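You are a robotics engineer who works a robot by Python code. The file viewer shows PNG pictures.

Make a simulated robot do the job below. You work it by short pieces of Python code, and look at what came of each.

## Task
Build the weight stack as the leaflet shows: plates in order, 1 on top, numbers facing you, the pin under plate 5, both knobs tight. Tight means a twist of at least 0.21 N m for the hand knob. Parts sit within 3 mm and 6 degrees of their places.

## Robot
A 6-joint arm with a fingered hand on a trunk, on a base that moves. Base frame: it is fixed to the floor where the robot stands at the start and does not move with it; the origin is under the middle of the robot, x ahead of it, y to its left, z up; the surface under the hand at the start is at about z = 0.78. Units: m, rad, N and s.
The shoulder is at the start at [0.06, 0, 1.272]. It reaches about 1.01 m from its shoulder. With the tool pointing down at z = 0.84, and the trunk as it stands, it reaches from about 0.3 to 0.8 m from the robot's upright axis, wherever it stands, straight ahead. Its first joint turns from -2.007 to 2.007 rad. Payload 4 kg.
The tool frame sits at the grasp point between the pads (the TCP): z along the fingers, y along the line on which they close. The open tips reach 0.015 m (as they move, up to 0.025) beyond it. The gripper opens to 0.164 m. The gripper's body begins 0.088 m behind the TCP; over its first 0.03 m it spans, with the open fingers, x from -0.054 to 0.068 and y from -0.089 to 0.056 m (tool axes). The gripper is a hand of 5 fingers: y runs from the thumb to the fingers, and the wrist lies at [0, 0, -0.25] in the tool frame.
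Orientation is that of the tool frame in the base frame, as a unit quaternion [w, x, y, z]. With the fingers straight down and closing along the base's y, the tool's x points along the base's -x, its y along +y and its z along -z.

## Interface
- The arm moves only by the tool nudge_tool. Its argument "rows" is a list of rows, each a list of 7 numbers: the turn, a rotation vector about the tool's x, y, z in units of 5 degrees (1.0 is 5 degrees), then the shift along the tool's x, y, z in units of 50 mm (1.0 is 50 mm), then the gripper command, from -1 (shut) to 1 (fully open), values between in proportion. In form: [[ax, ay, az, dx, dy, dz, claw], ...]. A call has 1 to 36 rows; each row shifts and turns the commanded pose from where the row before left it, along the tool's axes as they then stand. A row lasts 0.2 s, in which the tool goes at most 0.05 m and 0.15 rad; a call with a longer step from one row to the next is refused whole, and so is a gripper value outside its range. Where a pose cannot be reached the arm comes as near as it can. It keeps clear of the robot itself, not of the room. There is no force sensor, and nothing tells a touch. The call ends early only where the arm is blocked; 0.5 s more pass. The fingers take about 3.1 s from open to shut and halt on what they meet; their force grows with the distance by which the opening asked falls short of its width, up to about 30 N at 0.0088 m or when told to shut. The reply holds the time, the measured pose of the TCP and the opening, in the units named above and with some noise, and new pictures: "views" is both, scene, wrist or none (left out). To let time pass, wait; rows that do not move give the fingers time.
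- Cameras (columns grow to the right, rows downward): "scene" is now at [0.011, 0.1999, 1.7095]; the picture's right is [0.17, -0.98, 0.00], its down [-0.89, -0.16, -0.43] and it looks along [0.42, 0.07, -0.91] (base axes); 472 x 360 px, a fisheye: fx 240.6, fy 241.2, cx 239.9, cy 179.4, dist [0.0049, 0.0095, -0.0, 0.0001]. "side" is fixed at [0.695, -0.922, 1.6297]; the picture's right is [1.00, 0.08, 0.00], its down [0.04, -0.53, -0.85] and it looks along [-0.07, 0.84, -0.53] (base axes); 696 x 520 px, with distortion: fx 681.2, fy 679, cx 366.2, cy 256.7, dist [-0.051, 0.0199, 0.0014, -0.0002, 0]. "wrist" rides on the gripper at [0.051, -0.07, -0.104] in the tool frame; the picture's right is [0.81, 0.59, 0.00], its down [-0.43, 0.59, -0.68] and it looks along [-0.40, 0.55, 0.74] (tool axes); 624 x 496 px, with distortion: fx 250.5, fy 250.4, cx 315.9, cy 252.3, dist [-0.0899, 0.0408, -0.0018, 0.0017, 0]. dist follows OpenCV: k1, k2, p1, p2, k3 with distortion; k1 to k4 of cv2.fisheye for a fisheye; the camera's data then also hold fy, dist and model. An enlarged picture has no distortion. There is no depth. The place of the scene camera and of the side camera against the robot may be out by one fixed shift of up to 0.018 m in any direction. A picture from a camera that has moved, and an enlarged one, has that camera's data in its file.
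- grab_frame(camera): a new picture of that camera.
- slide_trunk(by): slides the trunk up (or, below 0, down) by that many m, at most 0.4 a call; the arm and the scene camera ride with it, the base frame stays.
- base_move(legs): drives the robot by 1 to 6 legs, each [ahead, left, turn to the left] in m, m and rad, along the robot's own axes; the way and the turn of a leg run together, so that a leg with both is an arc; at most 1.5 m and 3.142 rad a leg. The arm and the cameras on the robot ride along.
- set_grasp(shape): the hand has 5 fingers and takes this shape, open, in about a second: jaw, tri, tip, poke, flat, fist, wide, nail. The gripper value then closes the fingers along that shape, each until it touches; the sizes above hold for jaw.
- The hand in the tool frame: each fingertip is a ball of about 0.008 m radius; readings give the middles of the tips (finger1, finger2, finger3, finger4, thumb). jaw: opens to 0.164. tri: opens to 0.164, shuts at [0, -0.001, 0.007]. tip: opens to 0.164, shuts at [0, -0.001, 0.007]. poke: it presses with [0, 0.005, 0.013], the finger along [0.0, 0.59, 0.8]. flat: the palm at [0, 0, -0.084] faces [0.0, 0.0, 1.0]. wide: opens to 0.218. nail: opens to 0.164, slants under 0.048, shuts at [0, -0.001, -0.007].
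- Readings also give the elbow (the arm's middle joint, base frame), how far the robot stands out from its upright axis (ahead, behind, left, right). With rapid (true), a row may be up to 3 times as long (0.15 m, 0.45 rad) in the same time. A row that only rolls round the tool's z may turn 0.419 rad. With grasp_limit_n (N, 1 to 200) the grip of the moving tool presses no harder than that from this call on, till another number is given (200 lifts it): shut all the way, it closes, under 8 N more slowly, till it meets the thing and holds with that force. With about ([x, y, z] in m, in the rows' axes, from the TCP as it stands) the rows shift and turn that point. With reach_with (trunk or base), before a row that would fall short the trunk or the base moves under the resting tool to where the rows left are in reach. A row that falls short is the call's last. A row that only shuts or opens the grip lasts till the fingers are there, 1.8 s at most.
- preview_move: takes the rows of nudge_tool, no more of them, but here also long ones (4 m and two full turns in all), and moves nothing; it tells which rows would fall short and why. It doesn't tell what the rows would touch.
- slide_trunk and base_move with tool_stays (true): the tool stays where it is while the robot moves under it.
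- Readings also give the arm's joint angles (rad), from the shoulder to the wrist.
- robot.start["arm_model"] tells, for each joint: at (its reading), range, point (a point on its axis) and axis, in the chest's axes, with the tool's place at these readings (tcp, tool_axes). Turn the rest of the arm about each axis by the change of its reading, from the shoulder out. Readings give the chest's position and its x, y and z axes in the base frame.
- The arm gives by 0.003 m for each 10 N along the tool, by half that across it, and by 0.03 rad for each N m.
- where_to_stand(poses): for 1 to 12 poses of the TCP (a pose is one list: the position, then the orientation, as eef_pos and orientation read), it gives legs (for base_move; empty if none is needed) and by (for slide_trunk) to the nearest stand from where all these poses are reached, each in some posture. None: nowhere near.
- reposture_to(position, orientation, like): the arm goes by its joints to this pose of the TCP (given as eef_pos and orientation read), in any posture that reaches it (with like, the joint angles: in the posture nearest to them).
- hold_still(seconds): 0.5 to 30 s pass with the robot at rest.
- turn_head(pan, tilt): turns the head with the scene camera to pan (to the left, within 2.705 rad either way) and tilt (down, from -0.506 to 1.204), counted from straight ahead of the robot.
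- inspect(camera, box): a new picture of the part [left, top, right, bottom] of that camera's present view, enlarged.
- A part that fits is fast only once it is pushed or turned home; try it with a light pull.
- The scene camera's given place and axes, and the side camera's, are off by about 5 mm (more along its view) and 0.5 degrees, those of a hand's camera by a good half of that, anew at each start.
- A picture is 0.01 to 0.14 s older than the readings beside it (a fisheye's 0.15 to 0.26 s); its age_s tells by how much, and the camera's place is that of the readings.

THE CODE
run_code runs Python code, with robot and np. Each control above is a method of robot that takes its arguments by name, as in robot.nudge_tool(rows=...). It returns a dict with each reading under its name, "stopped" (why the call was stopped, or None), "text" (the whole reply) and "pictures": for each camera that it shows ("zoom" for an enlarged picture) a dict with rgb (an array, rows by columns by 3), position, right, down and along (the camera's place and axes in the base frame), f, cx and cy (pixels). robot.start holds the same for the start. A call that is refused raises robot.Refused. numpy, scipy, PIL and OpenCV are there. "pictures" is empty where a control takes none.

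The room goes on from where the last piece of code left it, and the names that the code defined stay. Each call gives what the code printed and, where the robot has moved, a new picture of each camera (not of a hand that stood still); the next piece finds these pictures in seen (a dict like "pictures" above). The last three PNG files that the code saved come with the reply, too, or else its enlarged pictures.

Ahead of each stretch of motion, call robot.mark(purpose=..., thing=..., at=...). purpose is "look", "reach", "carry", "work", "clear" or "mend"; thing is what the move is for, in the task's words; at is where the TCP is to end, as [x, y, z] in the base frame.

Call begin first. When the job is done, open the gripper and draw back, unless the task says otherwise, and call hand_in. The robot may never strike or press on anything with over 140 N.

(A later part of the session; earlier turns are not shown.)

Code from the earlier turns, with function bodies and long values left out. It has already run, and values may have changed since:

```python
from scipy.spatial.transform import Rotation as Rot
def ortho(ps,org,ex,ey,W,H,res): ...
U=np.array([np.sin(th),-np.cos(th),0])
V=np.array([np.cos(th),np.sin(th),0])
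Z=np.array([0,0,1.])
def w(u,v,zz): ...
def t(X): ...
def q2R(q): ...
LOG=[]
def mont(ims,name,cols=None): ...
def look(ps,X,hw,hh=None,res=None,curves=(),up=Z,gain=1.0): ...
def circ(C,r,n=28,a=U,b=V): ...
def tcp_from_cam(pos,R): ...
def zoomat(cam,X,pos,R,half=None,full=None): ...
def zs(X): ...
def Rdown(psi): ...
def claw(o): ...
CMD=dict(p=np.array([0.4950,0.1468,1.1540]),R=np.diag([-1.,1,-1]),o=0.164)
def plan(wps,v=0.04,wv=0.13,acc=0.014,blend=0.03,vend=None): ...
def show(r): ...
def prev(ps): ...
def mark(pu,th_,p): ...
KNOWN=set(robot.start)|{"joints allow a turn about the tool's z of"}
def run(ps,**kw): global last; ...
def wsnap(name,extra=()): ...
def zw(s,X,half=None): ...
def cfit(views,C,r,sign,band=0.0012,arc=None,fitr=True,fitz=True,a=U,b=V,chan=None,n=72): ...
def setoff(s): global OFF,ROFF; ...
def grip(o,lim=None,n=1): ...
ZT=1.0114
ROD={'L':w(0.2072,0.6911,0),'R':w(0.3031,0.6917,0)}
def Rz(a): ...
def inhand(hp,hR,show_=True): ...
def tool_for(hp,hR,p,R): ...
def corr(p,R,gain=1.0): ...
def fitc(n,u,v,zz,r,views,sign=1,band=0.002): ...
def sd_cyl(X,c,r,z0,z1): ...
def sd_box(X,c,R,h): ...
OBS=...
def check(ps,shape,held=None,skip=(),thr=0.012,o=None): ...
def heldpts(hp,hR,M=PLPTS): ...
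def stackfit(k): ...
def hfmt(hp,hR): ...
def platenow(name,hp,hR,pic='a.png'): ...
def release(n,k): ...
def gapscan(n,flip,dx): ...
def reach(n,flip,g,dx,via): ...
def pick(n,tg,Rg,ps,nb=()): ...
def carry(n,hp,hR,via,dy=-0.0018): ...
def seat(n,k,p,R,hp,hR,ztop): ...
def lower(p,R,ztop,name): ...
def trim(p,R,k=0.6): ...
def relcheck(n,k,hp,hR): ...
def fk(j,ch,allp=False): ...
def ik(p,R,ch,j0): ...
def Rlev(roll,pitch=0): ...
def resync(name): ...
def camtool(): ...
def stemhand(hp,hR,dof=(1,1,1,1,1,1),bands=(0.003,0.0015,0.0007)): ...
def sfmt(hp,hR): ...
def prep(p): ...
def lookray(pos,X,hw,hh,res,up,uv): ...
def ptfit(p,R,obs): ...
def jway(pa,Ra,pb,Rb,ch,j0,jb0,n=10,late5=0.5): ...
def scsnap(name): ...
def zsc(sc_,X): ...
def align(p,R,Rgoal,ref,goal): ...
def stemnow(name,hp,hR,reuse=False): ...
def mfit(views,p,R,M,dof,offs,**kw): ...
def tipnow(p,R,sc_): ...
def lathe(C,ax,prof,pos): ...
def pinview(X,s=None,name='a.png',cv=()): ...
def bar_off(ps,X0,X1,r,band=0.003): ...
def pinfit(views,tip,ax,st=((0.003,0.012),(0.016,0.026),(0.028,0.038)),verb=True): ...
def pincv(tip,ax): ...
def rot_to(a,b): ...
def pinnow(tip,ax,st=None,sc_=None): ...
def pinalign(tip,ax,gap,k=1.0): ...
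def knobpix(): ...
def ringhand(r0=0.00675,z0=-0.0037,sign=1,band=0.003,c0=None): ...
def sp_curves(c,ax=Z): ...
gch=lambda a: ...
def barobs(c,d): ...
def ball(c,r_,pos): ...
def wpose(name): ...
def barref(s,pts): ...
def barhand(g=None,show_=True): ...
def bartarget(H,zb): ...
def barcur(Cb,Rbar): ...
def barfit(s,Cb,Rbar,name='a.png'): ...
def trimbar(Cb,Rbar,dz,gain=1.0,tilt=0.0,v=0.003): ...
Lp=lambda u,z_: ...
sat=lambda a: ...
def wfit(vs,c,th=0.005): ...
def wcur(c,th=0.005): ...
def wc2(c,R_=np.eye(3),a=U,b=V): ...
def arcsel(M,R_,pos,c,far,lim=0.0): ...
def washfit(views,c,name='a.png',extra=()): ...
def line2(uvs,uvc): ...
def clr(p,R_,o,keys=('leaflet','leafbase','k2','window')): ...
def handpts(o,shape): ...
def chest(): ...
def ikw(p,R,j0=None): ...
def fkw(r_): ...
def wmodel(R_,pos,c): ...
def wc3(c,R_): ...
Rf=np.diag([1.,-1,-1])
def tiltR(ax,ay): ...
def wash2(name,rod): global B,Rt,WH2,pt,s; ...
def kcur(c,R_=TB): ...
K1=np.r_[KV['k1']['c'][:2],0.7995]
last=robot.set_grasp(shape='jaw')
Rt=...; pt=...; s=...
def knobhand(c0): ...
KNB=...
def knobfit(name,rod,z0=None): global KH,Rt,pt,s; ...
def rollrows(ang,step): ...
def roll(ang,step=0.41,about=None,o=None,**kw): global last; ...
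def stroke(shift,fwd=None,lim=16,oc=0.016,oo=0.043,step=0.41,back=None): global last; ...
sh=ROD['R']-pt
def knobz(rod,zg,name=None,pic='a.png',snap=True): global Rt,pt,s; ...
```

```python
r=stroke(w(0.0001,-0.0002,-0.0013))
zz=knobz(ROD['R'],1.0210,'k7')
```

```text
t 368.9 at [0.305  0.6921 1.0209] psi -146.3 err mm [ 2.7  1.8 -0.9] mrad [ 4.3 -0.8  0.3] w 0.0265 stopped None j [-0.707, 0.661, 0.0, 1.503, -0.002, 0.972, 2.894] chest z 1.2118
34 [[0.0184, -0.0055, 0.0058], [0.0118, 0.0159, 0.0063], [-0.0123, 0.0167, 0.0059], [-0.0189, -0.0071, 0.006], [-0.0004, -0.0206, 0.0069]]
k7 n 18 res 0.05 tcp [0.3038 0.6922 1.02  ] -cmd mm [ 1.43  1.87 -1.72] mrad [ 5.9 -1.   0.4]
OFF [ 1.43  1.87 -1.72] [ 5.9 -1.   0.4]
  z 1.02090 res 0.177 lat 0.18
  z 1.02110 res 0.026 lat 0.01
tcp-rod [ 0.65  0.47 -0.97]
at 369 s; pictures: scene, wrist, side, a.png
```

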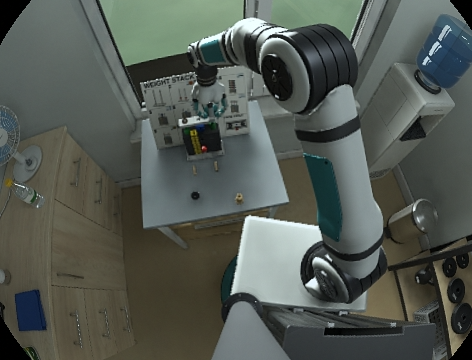

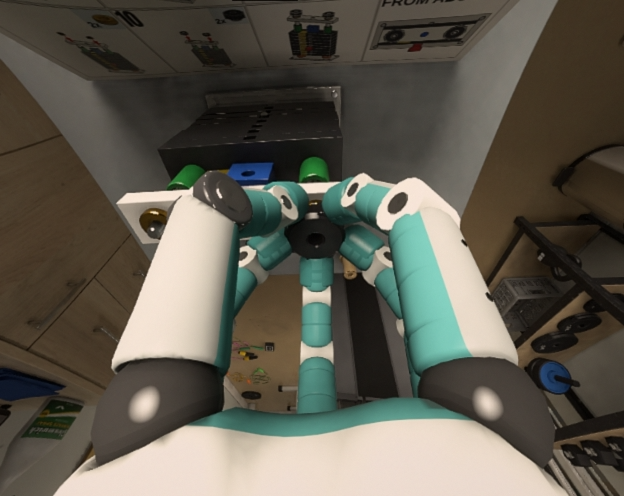

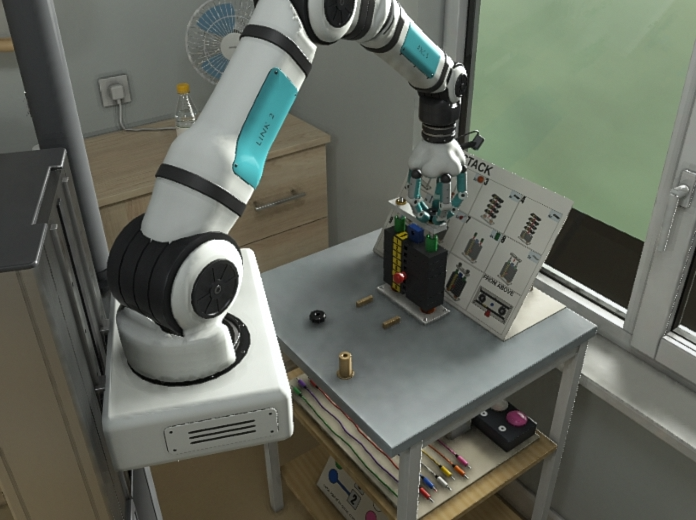

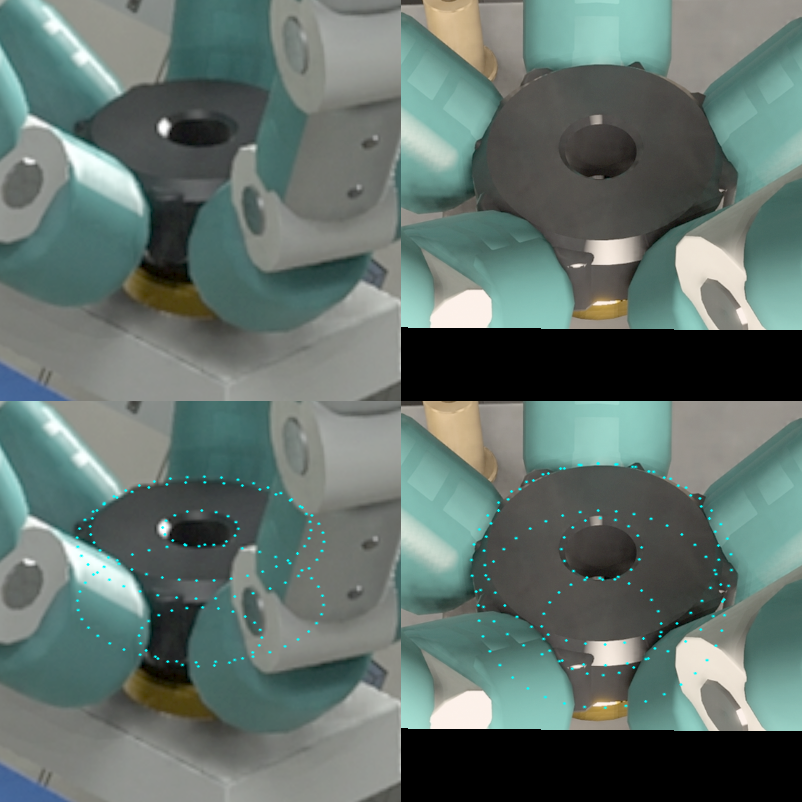

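```python
r=stroke(w(-0.0003,-0.0002,-0.0009),fwd=2.6)
KT=[]
def tstate():
    full=robot.grab_frame(camera='wrist')['pictures']['wrist']; c=np.array([0,0,-0.001]); vt=zoomat('wrist',c,*camtool(),None,full)
    im=np.clip(255*(ortho(vt,np.array([-0.025,-0.025,-0.0005]),np.array([1.,0,0]),np.array([0,1.,0]),400,400,0.000125)/255.)**(1/1.8),0,255).astype(np.uint8)
    pf,Rf_=fkw(last); e1=1000*Rot.from_matrix(CMD['R'].T@Rf_).as_rotvec()[2]; e2=1000*Rot.from_matrix(CMD['R'].T@q2R(last['orientation'])).as_rotvec()[2]
    print('j7 %.3f roll err (mrad): joints %.1f pose %.1f'%(last['joint angles'][6],e1,e2)); KT.append(im); return e1,e2
tstate(); zz=knobz(ROD['R'],1.0205,'k8'); mont(KT,'b.png')
```

```text
t 376.5 at [0.3034 0.6914 1.0206] psi 36.6 err mm [ 1.4  1.3 -0.3] mrad [ 2.9 -2.1 -1.7] w 0.0255 stopped None j [-0.709, 0.663, 0.0, 1.499, -0.002, 0.977, -0.297] chest z 1.2113
26 [[0.0191, -0.0055, 0.0059], [0.0118, 0.0159, 0.0063], [-0.0123, 0.0167, 0.0059], [-0.0194, -0.0068, 0.0064], [-0.0005, -0.0197, 0.0058]]
j7 -0.297 roll err (mrad): joints 1.9 pose 1.8
k8 n 9 res 0.04 tcp [0.3022 0.6911 1.0205] -cmd mm [ 0.17  0.98 -0.32] mrad [ 2.  -3.6 -3.5]
OFF [ 0.17  0.98 -0.32] [ 2.  -3.6 -3.5]
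  z 1.02063 res 0.149 lat 0.05
  z 1.02163 res 0.092 lat 0.30
tcp-rod [-0.91 -0.62 -0.59]
at 377 s; pictures: scene, wrist, side, a.png, b.png
```

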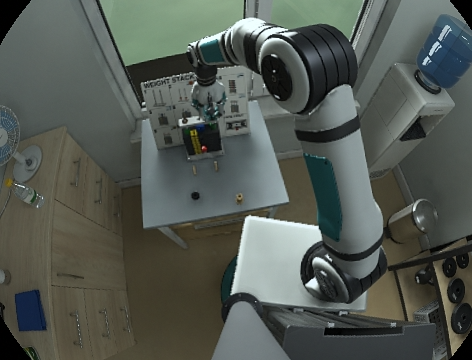

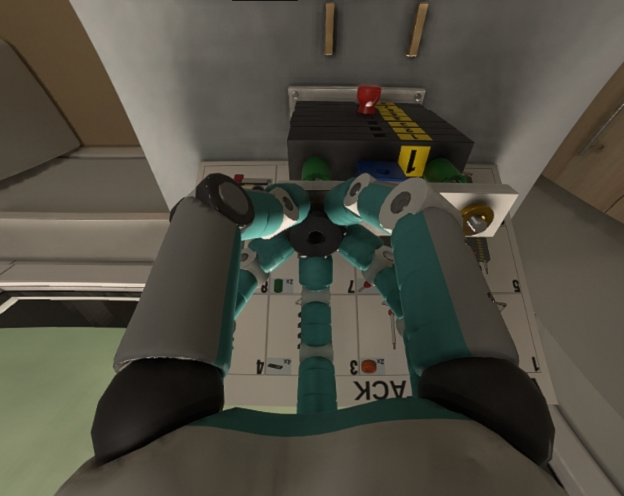

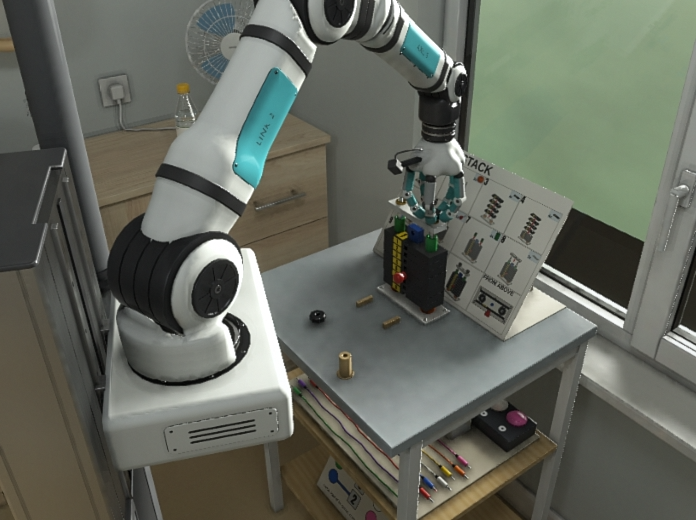

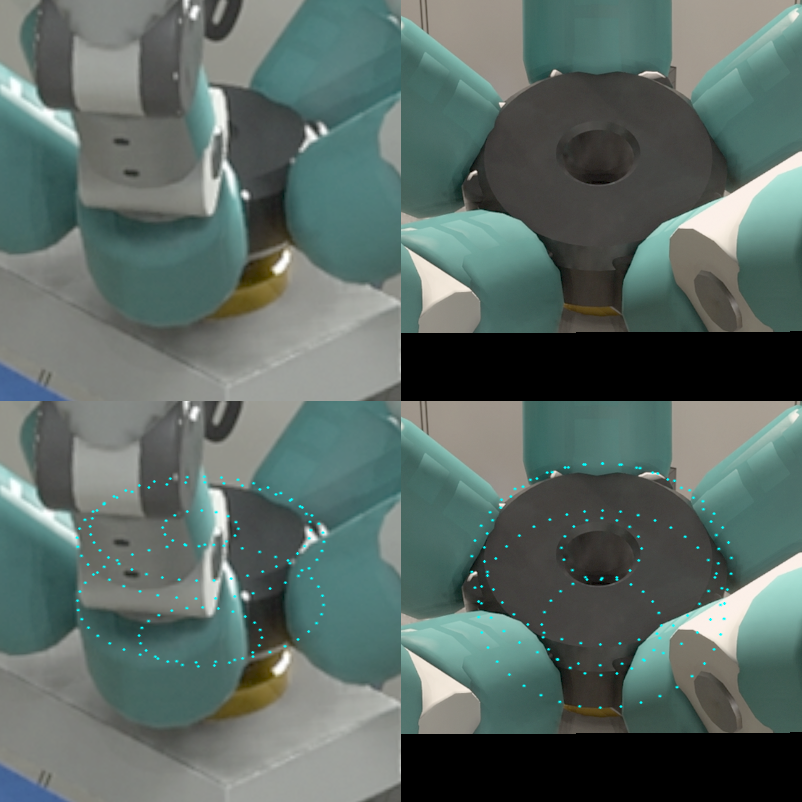

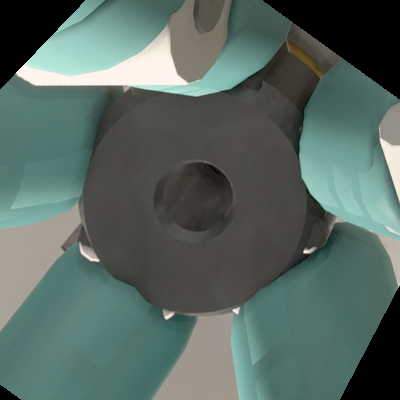

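```python
for a_ in(0.8,0.5,0.5):
    r=roll(a_,step=0.2); e1,e2=tstate()
    if (e1+e2)/2<-3: break
print(r['fingertips']); mont(KT,'b.png')
```

```text
t 377.9 at [0.3041 0.6915 1.0204] psi -9.2 err mm [ 2.1  1.4 -0.5] mrad [ 4.4 -3.1 -1.5] w 0.0255 stopped None j [-0.707, 0.661, 0.0, 1.501, -0.002, 0.974, 0.501] chest z 1.2113
j7 0.501 roll err (mrad): joints 2.0 pose 1.5
t 379.1 at [0.305  0.6914 1.0211] psi -37.7 err mm [3.  1.3 0.2] mrad [ 3.2 -1.3  0.8] w 0.0255 stopped None j [-0.709, 0.665, 0.0, 1.497, -0.002, 0.977, 0.997] chest z 1.2117
j7 0.997 roll err (mrad): joints -4.1 pose -0.8
t 380.4 at [0.304  0.6921 1.0208] psi -65.7 err mm [ 1.9  2.  -0.1] mrad [ 0.1 -4.9 12.4] w 0.0255 stopped None j [-0.709, 0.667, 0.0, 1.496, -0.003, 0.981, 1.491] chest z 1.2117
j7 1.491 roll err (mrad): joints -10.7 pose -12.4
[[0.0196, -0.0075, 0.0066], [0.0139, 0.0146, 0.0066], [-0.0087, 0.0171, 0.0065], [-0.0168, -0.0088, 0.0056], [-0.0005, -0.0197, 0.0058]]
at 380 s; pictures: scene, wrist, side, b.png
```

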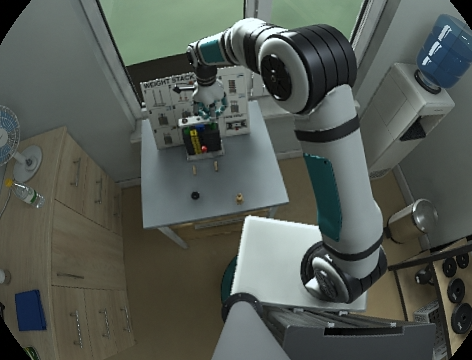

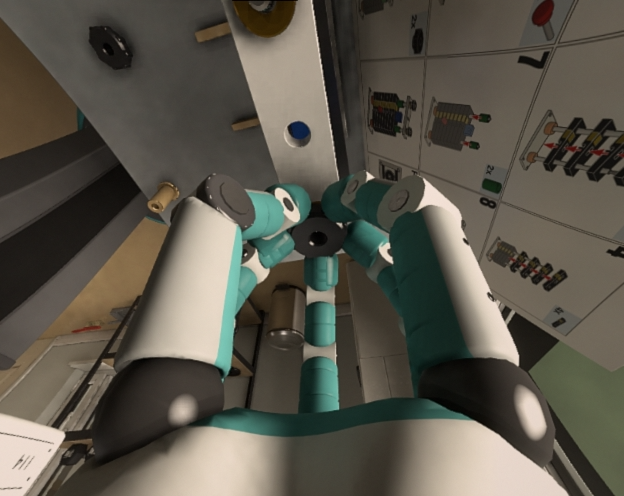

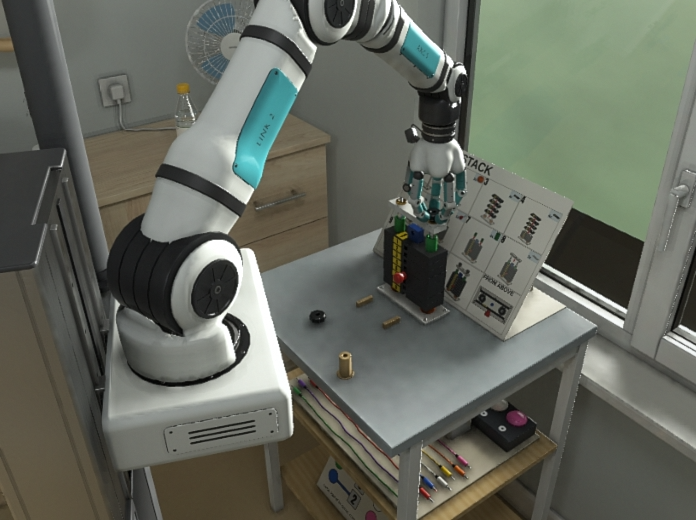

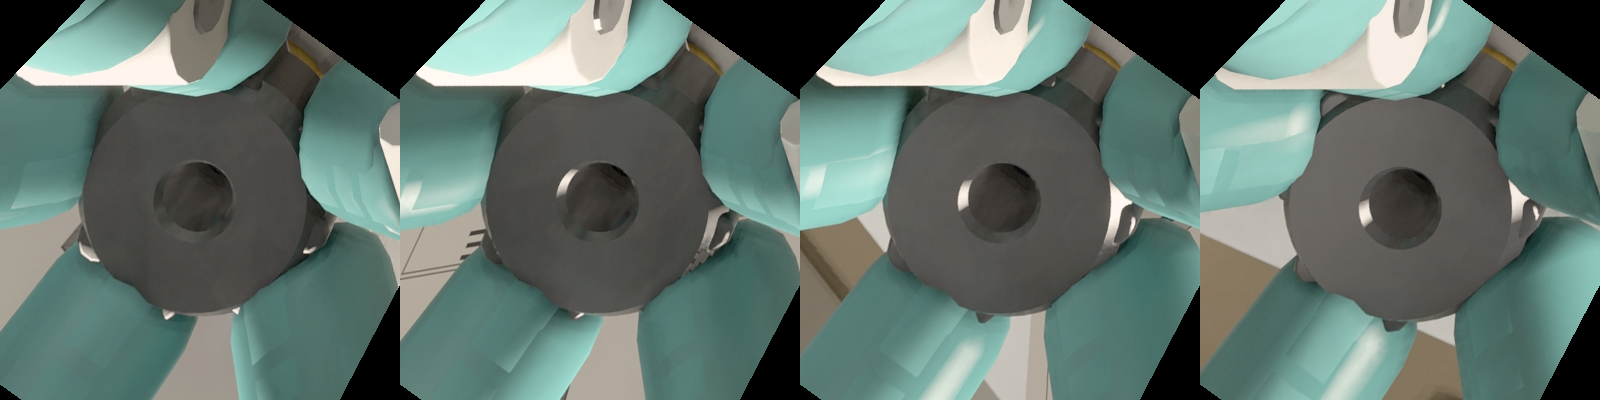

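```python
s=wsnap('k9'); setoff(s)
r=roll(0.14,step=0.1); e1,e2=tstate(); print(r['fingertips']); mont(KT[-2:],'b.png')
zz=knobz(ROD['R'],1.0202,'k10')
```

```text
k9 n 23 res 0.04 tcp [0.3023 0.6911 1.0201] -cmd mm [ 0.25  1.   -0.7 ] mrad [-0.1 -2.8 10.9]
OFF [ 0.25  1.   -0.7 ] [-0.1 -2.8 10.9]
t 381.5 at [0.3035 0.6923 1.0209] psi -73.7 err mm [1.5 2.2 0. ] mrad [ 4.9  0.3 12.5] w 0.0249 stopped None j [-0.709, 0.663, 0.0, 1.501, -0.002, 0.976, 1.628] chest z 1.2117
j7 1.628 roll err (mrad): joints -13.2 pose -12.5
[[0.0196, -0.0075, 0.0066], [0.0148, 0.0145, 0.0072], [-0.0089, 0.0183, 0.0061], [-0.018, -0.007, 0.0055], [-0.0005, -0.0197, 0.0058]]
k10 n 21 res 0.05 tcp [0.3018 0.6913 1.0203] -cmd mm [-0.17  1.17 -0.58] mrad [ 3.9 -0.7 11.6]
OFF [-0.17  1.17 -0.58] [ 3.9 -0.7 11.6]
  z 1.01987 res 0.083 lat 0.22
  z 1.01993 res 0.057 lat 0.24
tcp-rod [-1.26 -0.43  0.37]
at 381 s; pictures: scene, wrist, side, b.png, a.png
```

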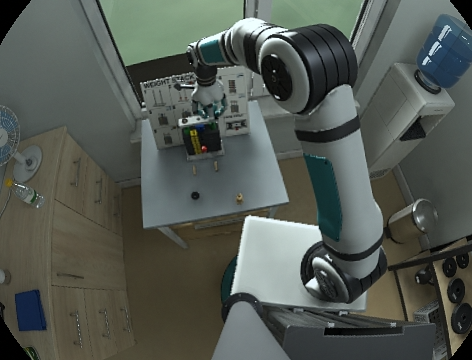

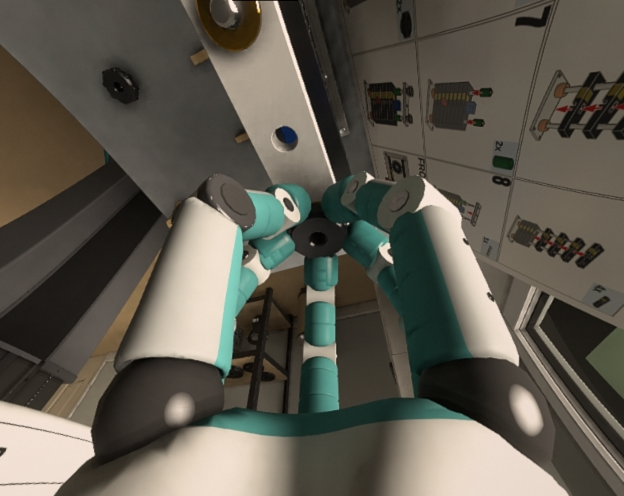

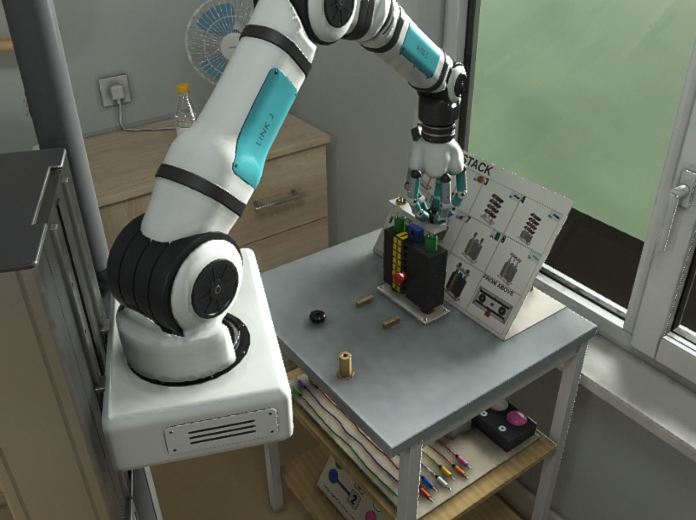

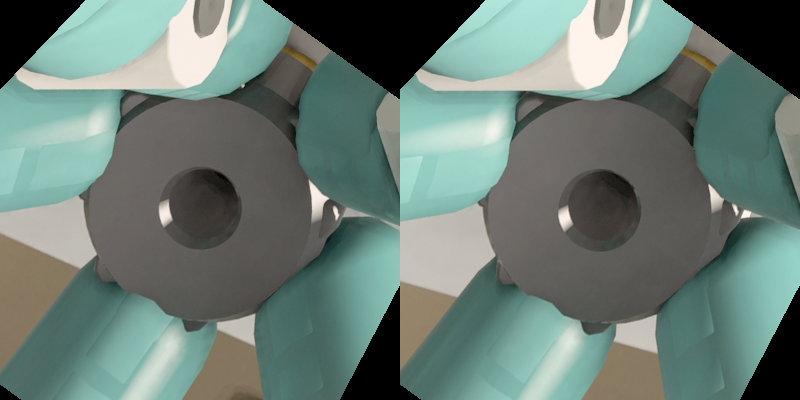

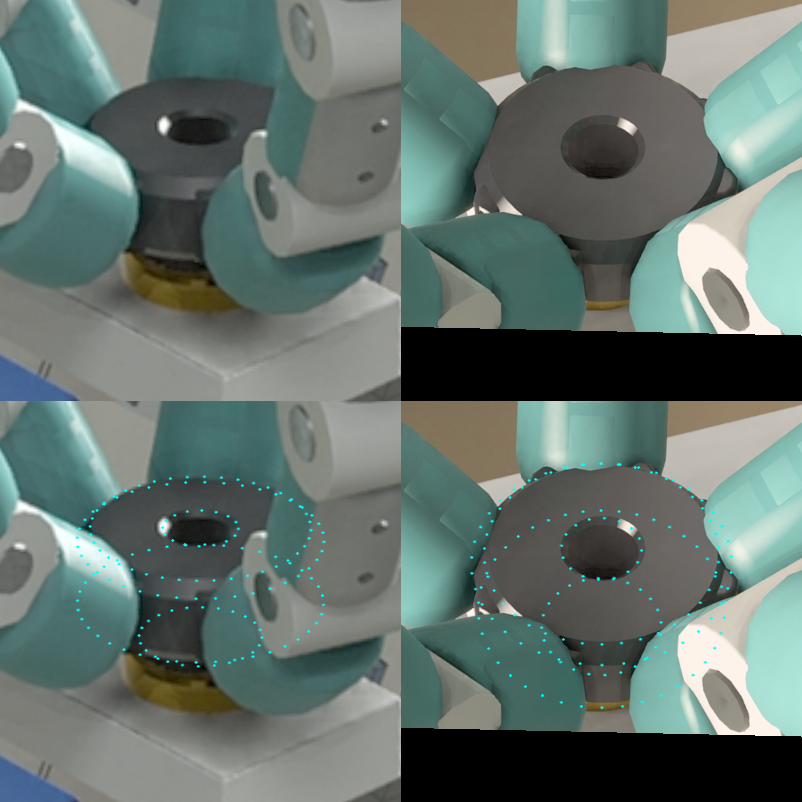

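```python
OBS['kR']=lambda X:np.hypot(np.maximum(np.linalg.norm(X[:,:2]-ROD['R'][:2],axis=1)-0.0172,0),np.maximum(abs(X[:,2]-1.0155)-0.0055,0))
p0=CMD['p'].copy(); mark('clear','hand knob',p0+0.04*Z)
r=grip(0.046,200); e1,e2=tstate(); s=wsnap('k11'); setoff(s)
pg=K1-0.002*Z; off=w(0.0008,0.001,-0.0005); Rk=Rdown(100)
ps=plan([(p0+0.035*Z,None,0.05,0.025),(w(0.25,0.585,1.04),Rdown(-10),0.052),(pg+0.14*Z,Rdown(60),0.052),(pg+0.024*Z-off,Rk,0.052,0.03)],wv=0.145,blend=0.02)
print(prev(ps)); o=check(ps,'jaw',thr=0.02)
if min(v[0] for v in o.values())>0.003:
    mark('reach','second hand knob',pg)
    r=run(ps); print(r['fingertips'])
    s=wsnap('k12'); pt,Rt=tcp_from_cam(s['pos'],s['R']); wv=zw(s,K1)
    C,rr,e=cfit([wv],K1-0.0008*Z,0.0043,1,band=0.002,fitr=False,fitz=False); C,rr,e=cfit([wv],C,0.0043,1,band=0.0007,fitr=False,fitz=False)
    print('tcp',np.round(t(pt),4),'knob',np.round(t(C),4),e,'knob-tcp',np.round(1000*t(C-pt),2))
    c=ROD['R']+1.0202*Z; sv=zs(c)
    mont([look(wv,K1-0.005*Z,0.025,gain=1.8,curves=kcur(C+0.0008*Z)),look(sv,c-0.01*Z,0.03,gain=1.6)],'a.png')
```

```text
t 382.8 at [0.3037 0.6917 1.021 ] psi -74.5 err mm [1.7 1.6 0.1] mrad [ 3.   0.7 -1. ] w 0.0461 stopped None j [-0.709, 0.665, 0.0, 1.499, 0.0, 0.977, 1.639] chest z 1.2109
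[[0.0292, -0.0101, 0.0056], [0.0185, 0.0257, 0.0063], [-0.0178, 0.0251, 0.0069], [-0.0283, -0.0105, 0.0063], [0.0002, -0.0307, 0.0073]]
j7 1.639 roll err (mrad): joints -1.1 pose 1.0
k11 n 18 res 0.04 tcp [0.302  0.6908 1.0204] -cmd mm [-0.06  0.69 -0.45] mrad [ 1.4 -0.3 -0.3]
OFF [-0.06  0.69 -0.45] [ 1.4 -0.3 -0.3]
every row is in reach
fingertips at the last pose, as now bent (base frame): [[0.489, 0.151, 0.816], [0.468, 0.181, 0.816], [0.492, 0.209, 0.815], [0.526, 0.196, 0.815], [0.524, 0.16, 0.815]]
26 rows; near: {'rodR': (0.0186, 'f2', 0), 'bar': (0.0114, 'f5', 0), 'waR': (0.0155, 'f2', 0), 'kR': (0.0044, 'f2', 0), 'k1': (0.0147, 'f4', 25)}
t 388.6 at [0.1939 0.4942 0.8217] psi 100.1 err mm [ 2.2  0.9 -0.3] mrad [4.4 0.9 2.4] w 0.0513 stopped None j [-1.063, 0.815, 0.0, 1.902, -0.005, 0.419, -1.049] chest z 1.2119
[[0.0325, -0.0098, 0.006], [0.0207, 0.0276, 0.0068], [-0.0196, 0.0274, 0.0062], [-0.0317, -0.0098, 0.0071], [0.0001, -0.0335, 0.0071]]
k12 n 0 res -1.00 tcp [0.1938 0.494  0.8209] -cmd mm [ 2.02  0.63 -1.12] mrad [ 3.3 -0.5  2.3]
tcp [0.1938 0.494  0.8209] knob [0.1924 0.4947 0.7987] 0.05070511318104685 knob-tcp [ -1.37   0.78 -22.18]
at 389 s; pictures: scene, wrist, side, a.png
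```

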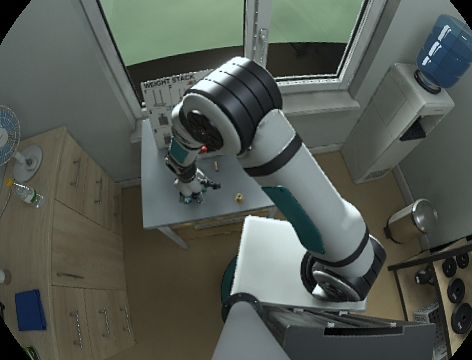

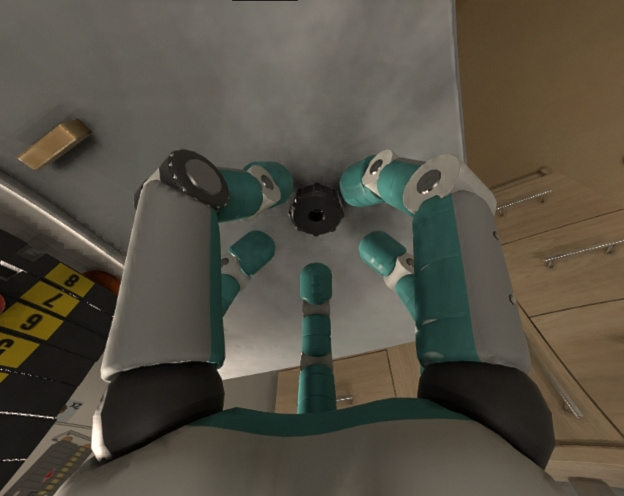

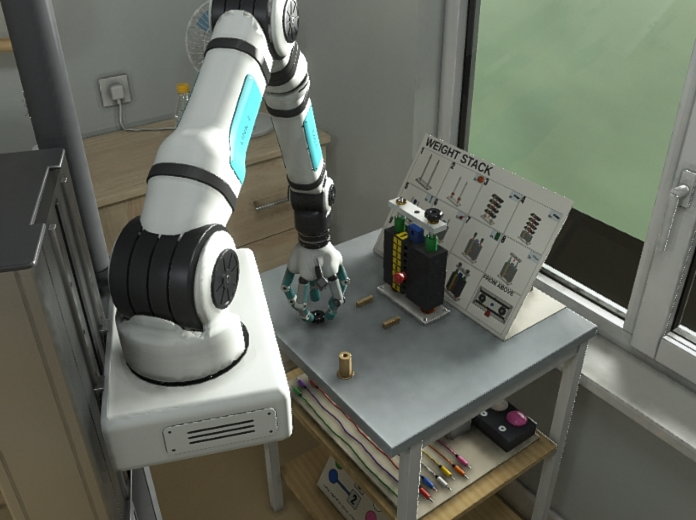

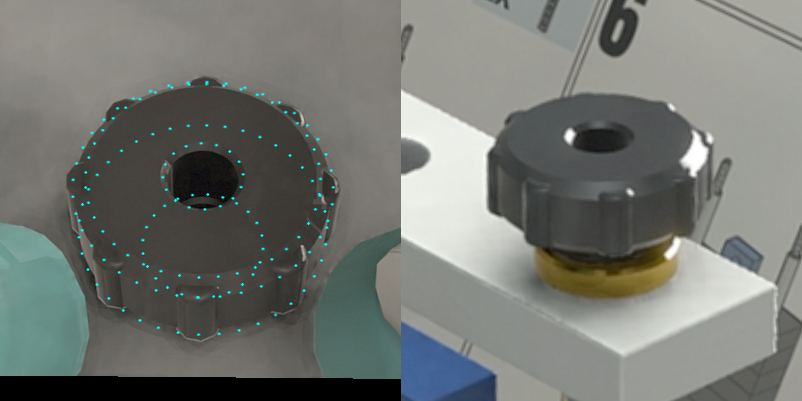

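```python
p1=CMD['p']-0.0011*U+0.0006*V
r=run(plan([(p1-0.012*Z,None,None,0.01),(p1-0.0236*Z,None,0.048,0.006)],blend=0.003))
r=grip(0.016,16)
KH,vt=knobhand(np.array([0,0,-0.0012]))
sv=zs(K1)
mont([look(vt,KH,0.025,up=-Z,gain=1.8,curves=kcur(KH-0.0008*Z,Rf)),look(sv,K1-0.005*Z,0.035,gain=1.6)],'b.png')
OBS.pop('k1',None)
Rk=Rdown(191); print(np.round(ikw(ROD['L']+1.03*Z,Rk,[-0.85,0.7,0,1.4,0,1.0,-2.8])[0],3))
```

```text
t 389.9 at [0.1935 0.4954 0.7978] psi 100.1 err mm [ 2.8  1.5 -0.6] mrad [0.5 1.9 2.4] w 0.0471 stopped None j [-1.063, 0.876, 0.0, 1.869, -0.002, 0.391, -1.052] chest z 1.2119
t 391.0 at [0.1937 0.4951 0.7979] psi 100.1 err mm [ 3.   1.2 -0.5] mrad [0.5 1.9 2.4] w 0.0234 stopped None j [-1.063, 0.876, 0.0, 1.871, -0.002, 0.391, -1.052] chest z 1.2119
[[0.0182, -0.007, 0.0072], [0.0122, 0.0171, 0.0074], [-0.0122, 0.0176, 0.0062], [-0.0191, -0.0062, 0.0071], [0.0002, -0.0201, 0.0065]]
bore in hand [-0.05  0.34 -1.2 ] 0.036
[-8.480e-01  7.700e-01  0.000e+00  1.295e+00  1.000e-03  1.075e+00
 -2.854e+00]
at 391 s; pictures: scene, wrist, side, b.png
```

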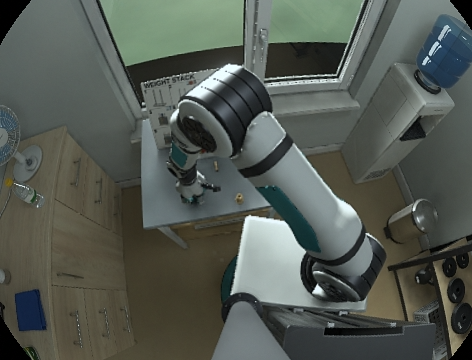

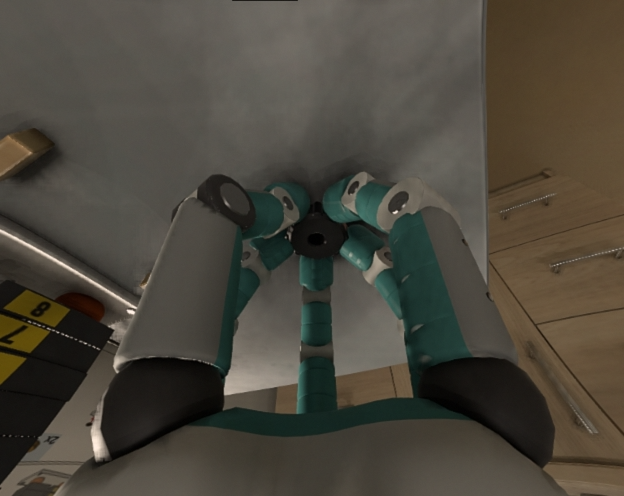

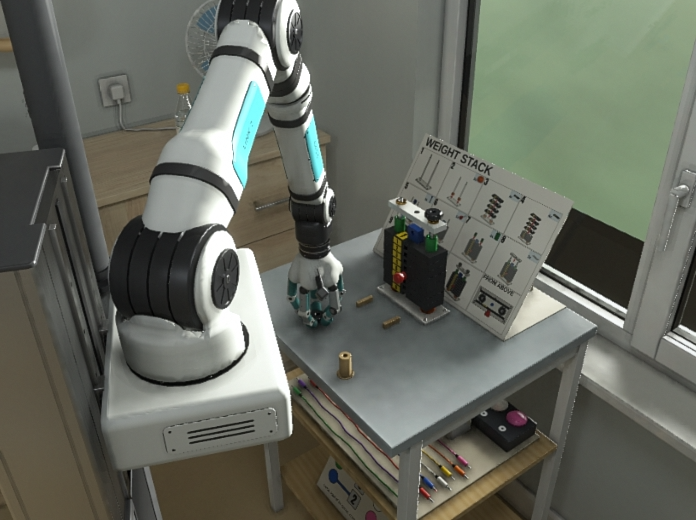

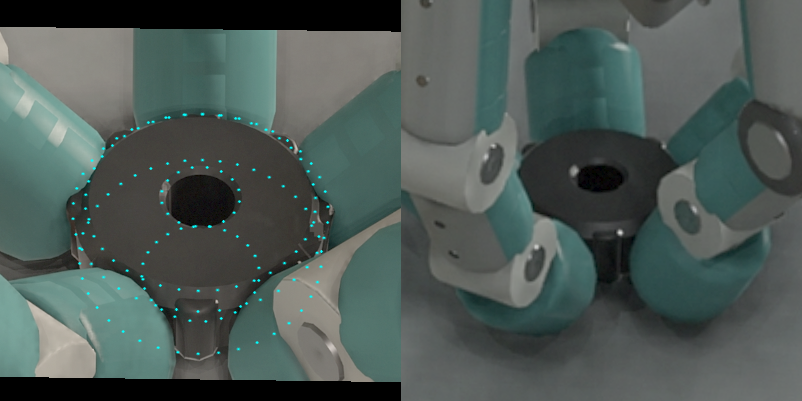

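```python
off=w(0.0005,0.0008,-0.0008); offr=w(0.002,0,0)
Rc=Rot.from_rotvec(-offr).as_matrix()@Rk; ph=ROD['L']+(ZT+0.0045+0.015)*Z-Rk@np.r_[KH[:2],0]-off
p0=CMD['p'].copy()
ps=plan([(p0+0.025*Z,None,None,0.014),(w(0.195,0.53,0.96),Rdown(140),None),(w(0.2,0.61,1.055),Rdown(175),None),(ph+0.02*Z,Rc,None,0.03),(ph,Rc,None,0.01)],blend=0.02)
print(prev(ps)); o=check(ps,'jaw',held=KNB,o=0.027,thr=0.02,skip=('table',))
def knobfit(name,rod):
    global s,pt,Rt,KH
    s=wsnap(name); setoff(s); pt,Rt=tcp_from_cam(s['pos'],s['R'])
    KH,vt=knobhand(KH); c=pt+Rt@KH; sv=zs(c-0.008*Z); wv=zw(s,c); sc_=scsnap(name+'s'); cv_=zsc(sc_,c)
    print('wrist',np.round(1000*t(c-rod),2),'tilt',np.round(t(-Rt[:,2])*1000,1))
    Rk_=Rt@Rf
    mont([look(v_,c-0.01*Z,0.026,gain=1.7,curves=cu) for cu in((),kcur(c-0.0008*Rt[:,2],Rk_)+[circ(rod+ZT*Z,0.003,12),circ(rod+1.004*Z,0.004,16)]) for v_ in(sv,cv_,wv)],'a.png',3)
    return c
if min(v[0] for v in o.values())>0.003:
    mark('carry','second hand knob',ph-0.006*Z)
    r=run(ps); print(r['fingertips']); C3=knobfit('k13',ROD['L'])
```

```text
every row is in reach
fingertips at the last pose, as now bent (base frame): [[0.677, 0.292, 1.025], [0.657, 0.277, 1.025], [0.638, 0.292, 1.025], [0.646, 0.314, 1.025], [0.67, 0.314, 1.025]]
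19 rows; near: {'rodL': (0.0054, 'held', 18), 'waL': (0.0127, 'held', 18), 'bar': (0.0176, 'held', 18)}
t 395.1 at [0.2088 0.6917 1.0337] psi -169.1 err mm [2.1 1.1 2. ] mrad [ 2.  -0.  -2.1] w 0.0246 stopped None j [-0.848, 0.75, 0.0, 1.316, -0.002, 1.073, -2.85] chest z 1.2128
[[0.0195, -0.0056, 0.0066], [0.0122, 0.0169, 0.0064], [-0.0122, 0.0176, 0.0062], [-0.0179, -0.0064, 0.0062], [-0.0002, -0.0195, 0.0057]]
k13 n 9 res 0.04 tcp [0.208  0.6919 1.0332] -cmd mm [1.28 1.25 1.51] mrad [ 2.3 -3.  -2.7]
OFF [1.28 1.25 1.51] [ 2.3 -3.  -2.7]
bore in hand [-0.15  0.94 -1.2 ] 0.042
k13s 30 0.00011352234540523881
wrist [ 7.90000e-01 -1.50000e-01  1.03441e+03] tilt [-3.e+00 -3.e-01  1.e+03]
at 395 s; pictures: scene, wrist, side, a.png
```

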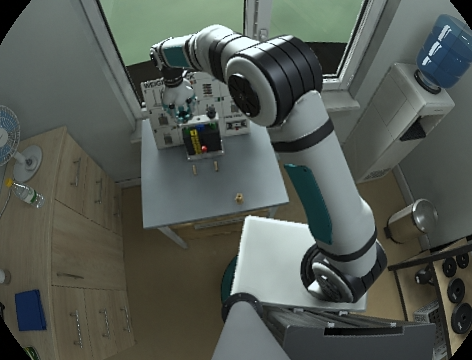

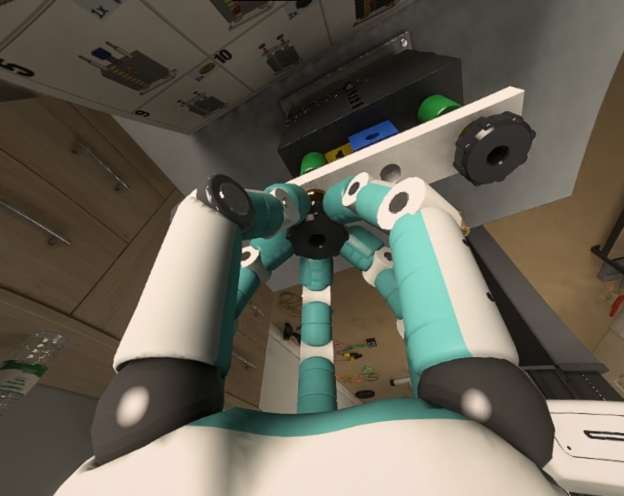

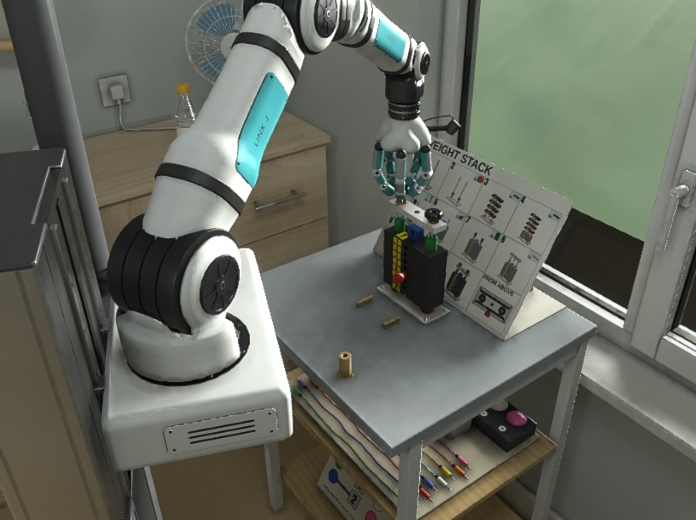

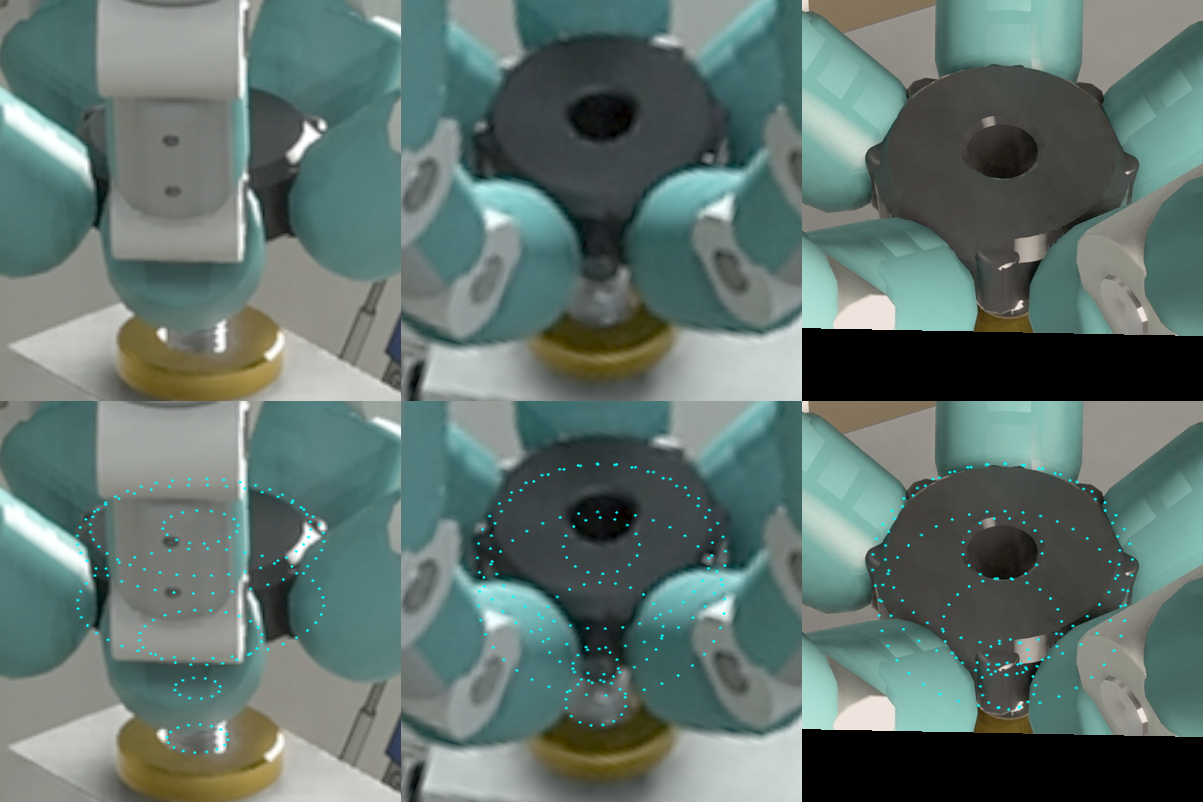

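```python
p1=CMD['p']-0.0007*U+0.0001*V
r=run(plan([(p1-0.004*Z,None,None,0.0025)],acc=0.003)); C3=knobfit('k14',ROD['L'])
```

```text
t 395.8 at [0.2076 0.6918 1.0287] psi -169.1 err mm [1.6 1.1 1. ] mrad [ 3.7  1.  -2.1] w 0.0246 stopped None j [-0.848, 0.754, 0.0, 1.321, -0.002, 1.061, -2.85] chest z 1.2128
k14 n 9 res 0.04 tcp [0.2078 0.6917 1.0284] -cmd mm [1.81 0.97 0.69] mrad [ 4.  -2.8 -3.1]
OFF [1.81 0.97 0.69] [ 4.  -2.8 -3.1]
bore in hand [-0.16  0.94 -1.2 ] 0.033
k14s 29 0.00010997454961613106
wrist [ 6.00000e-01 -3.40000e-01  1.02959e+03] tilt [  -2.8   -2.  1000. ]
at 396 s; pictures: scene, wrist, side, a.png
```

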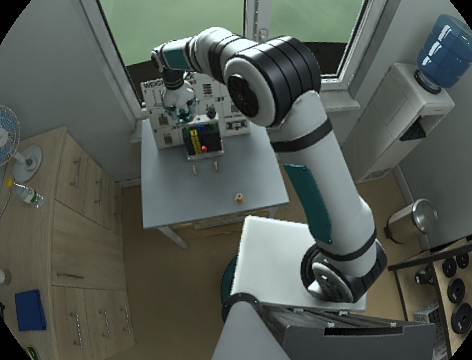

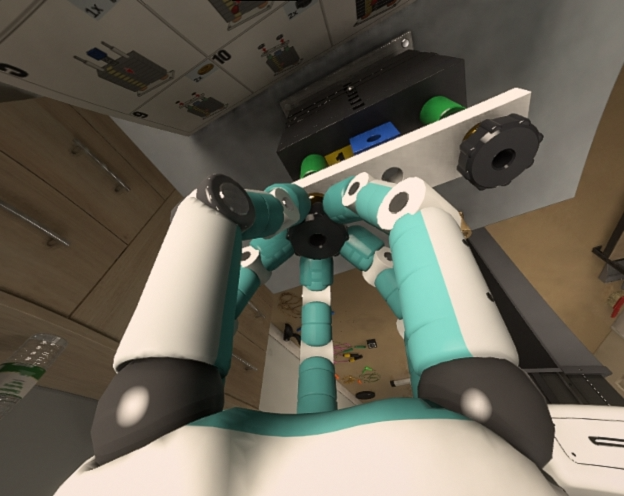

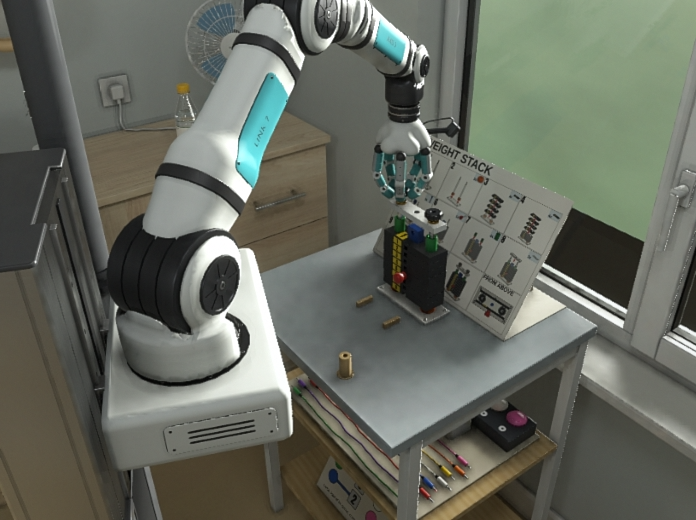

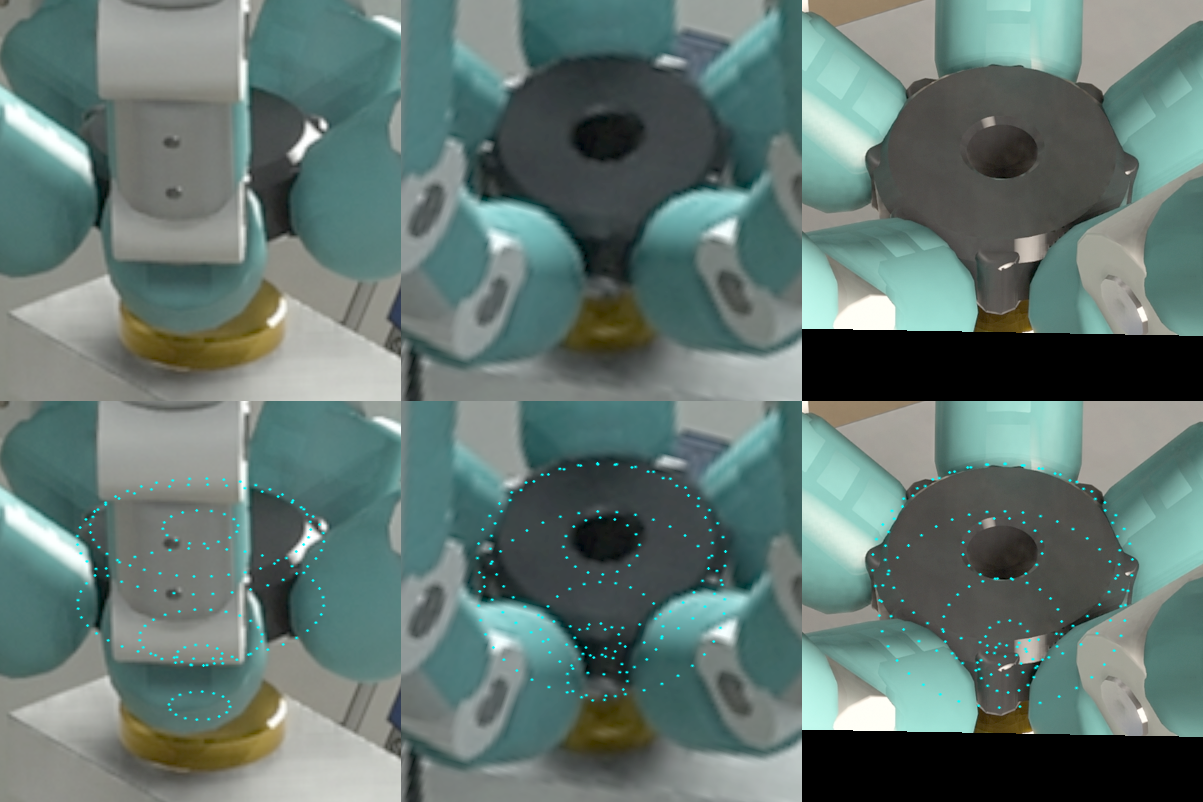

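```python
p1=CMD['p']-0.0006*U+0.0001*V
r=run([(p1-k*Z,CMD['R'],CMD['o']) for k in(0.0005,0.0015,0.003,0.0045,0.0057)]); C3=knobfit('k15',ROD['L'])
```

```text
t 397.0 at [0.2082 0.692  1.0242] psi -169.3 err mm [2.8 1.2 2.2] mrad [ 2.  -0.  -4.6] w 0.0246 stopped None j [-0.85, 0.766, 0.0, 1.314, -0.002, 1.058, -2.848] chest z 1.2122
k15 n 9 res 0.05 tcp [0.2069 0.692  1.0241] -cmd mm [1.56 1.18 2.14] mrad [ 3.3 -2.1 -3.6]
OFF [1.56 1.18 2.14] [ 3.3 -2.1 -3.6]
bore in hand [-0.11  1.18 -1.2 ] 0.075
k15s 28 9.696555509550438e-05
wrist [-1.40000e-01 -2.60000e-01  1.02534e+03] tilt [  -2.1   -1.3 1000. ]
at 397 s; pictures: scene, wrist, side, a.png
```

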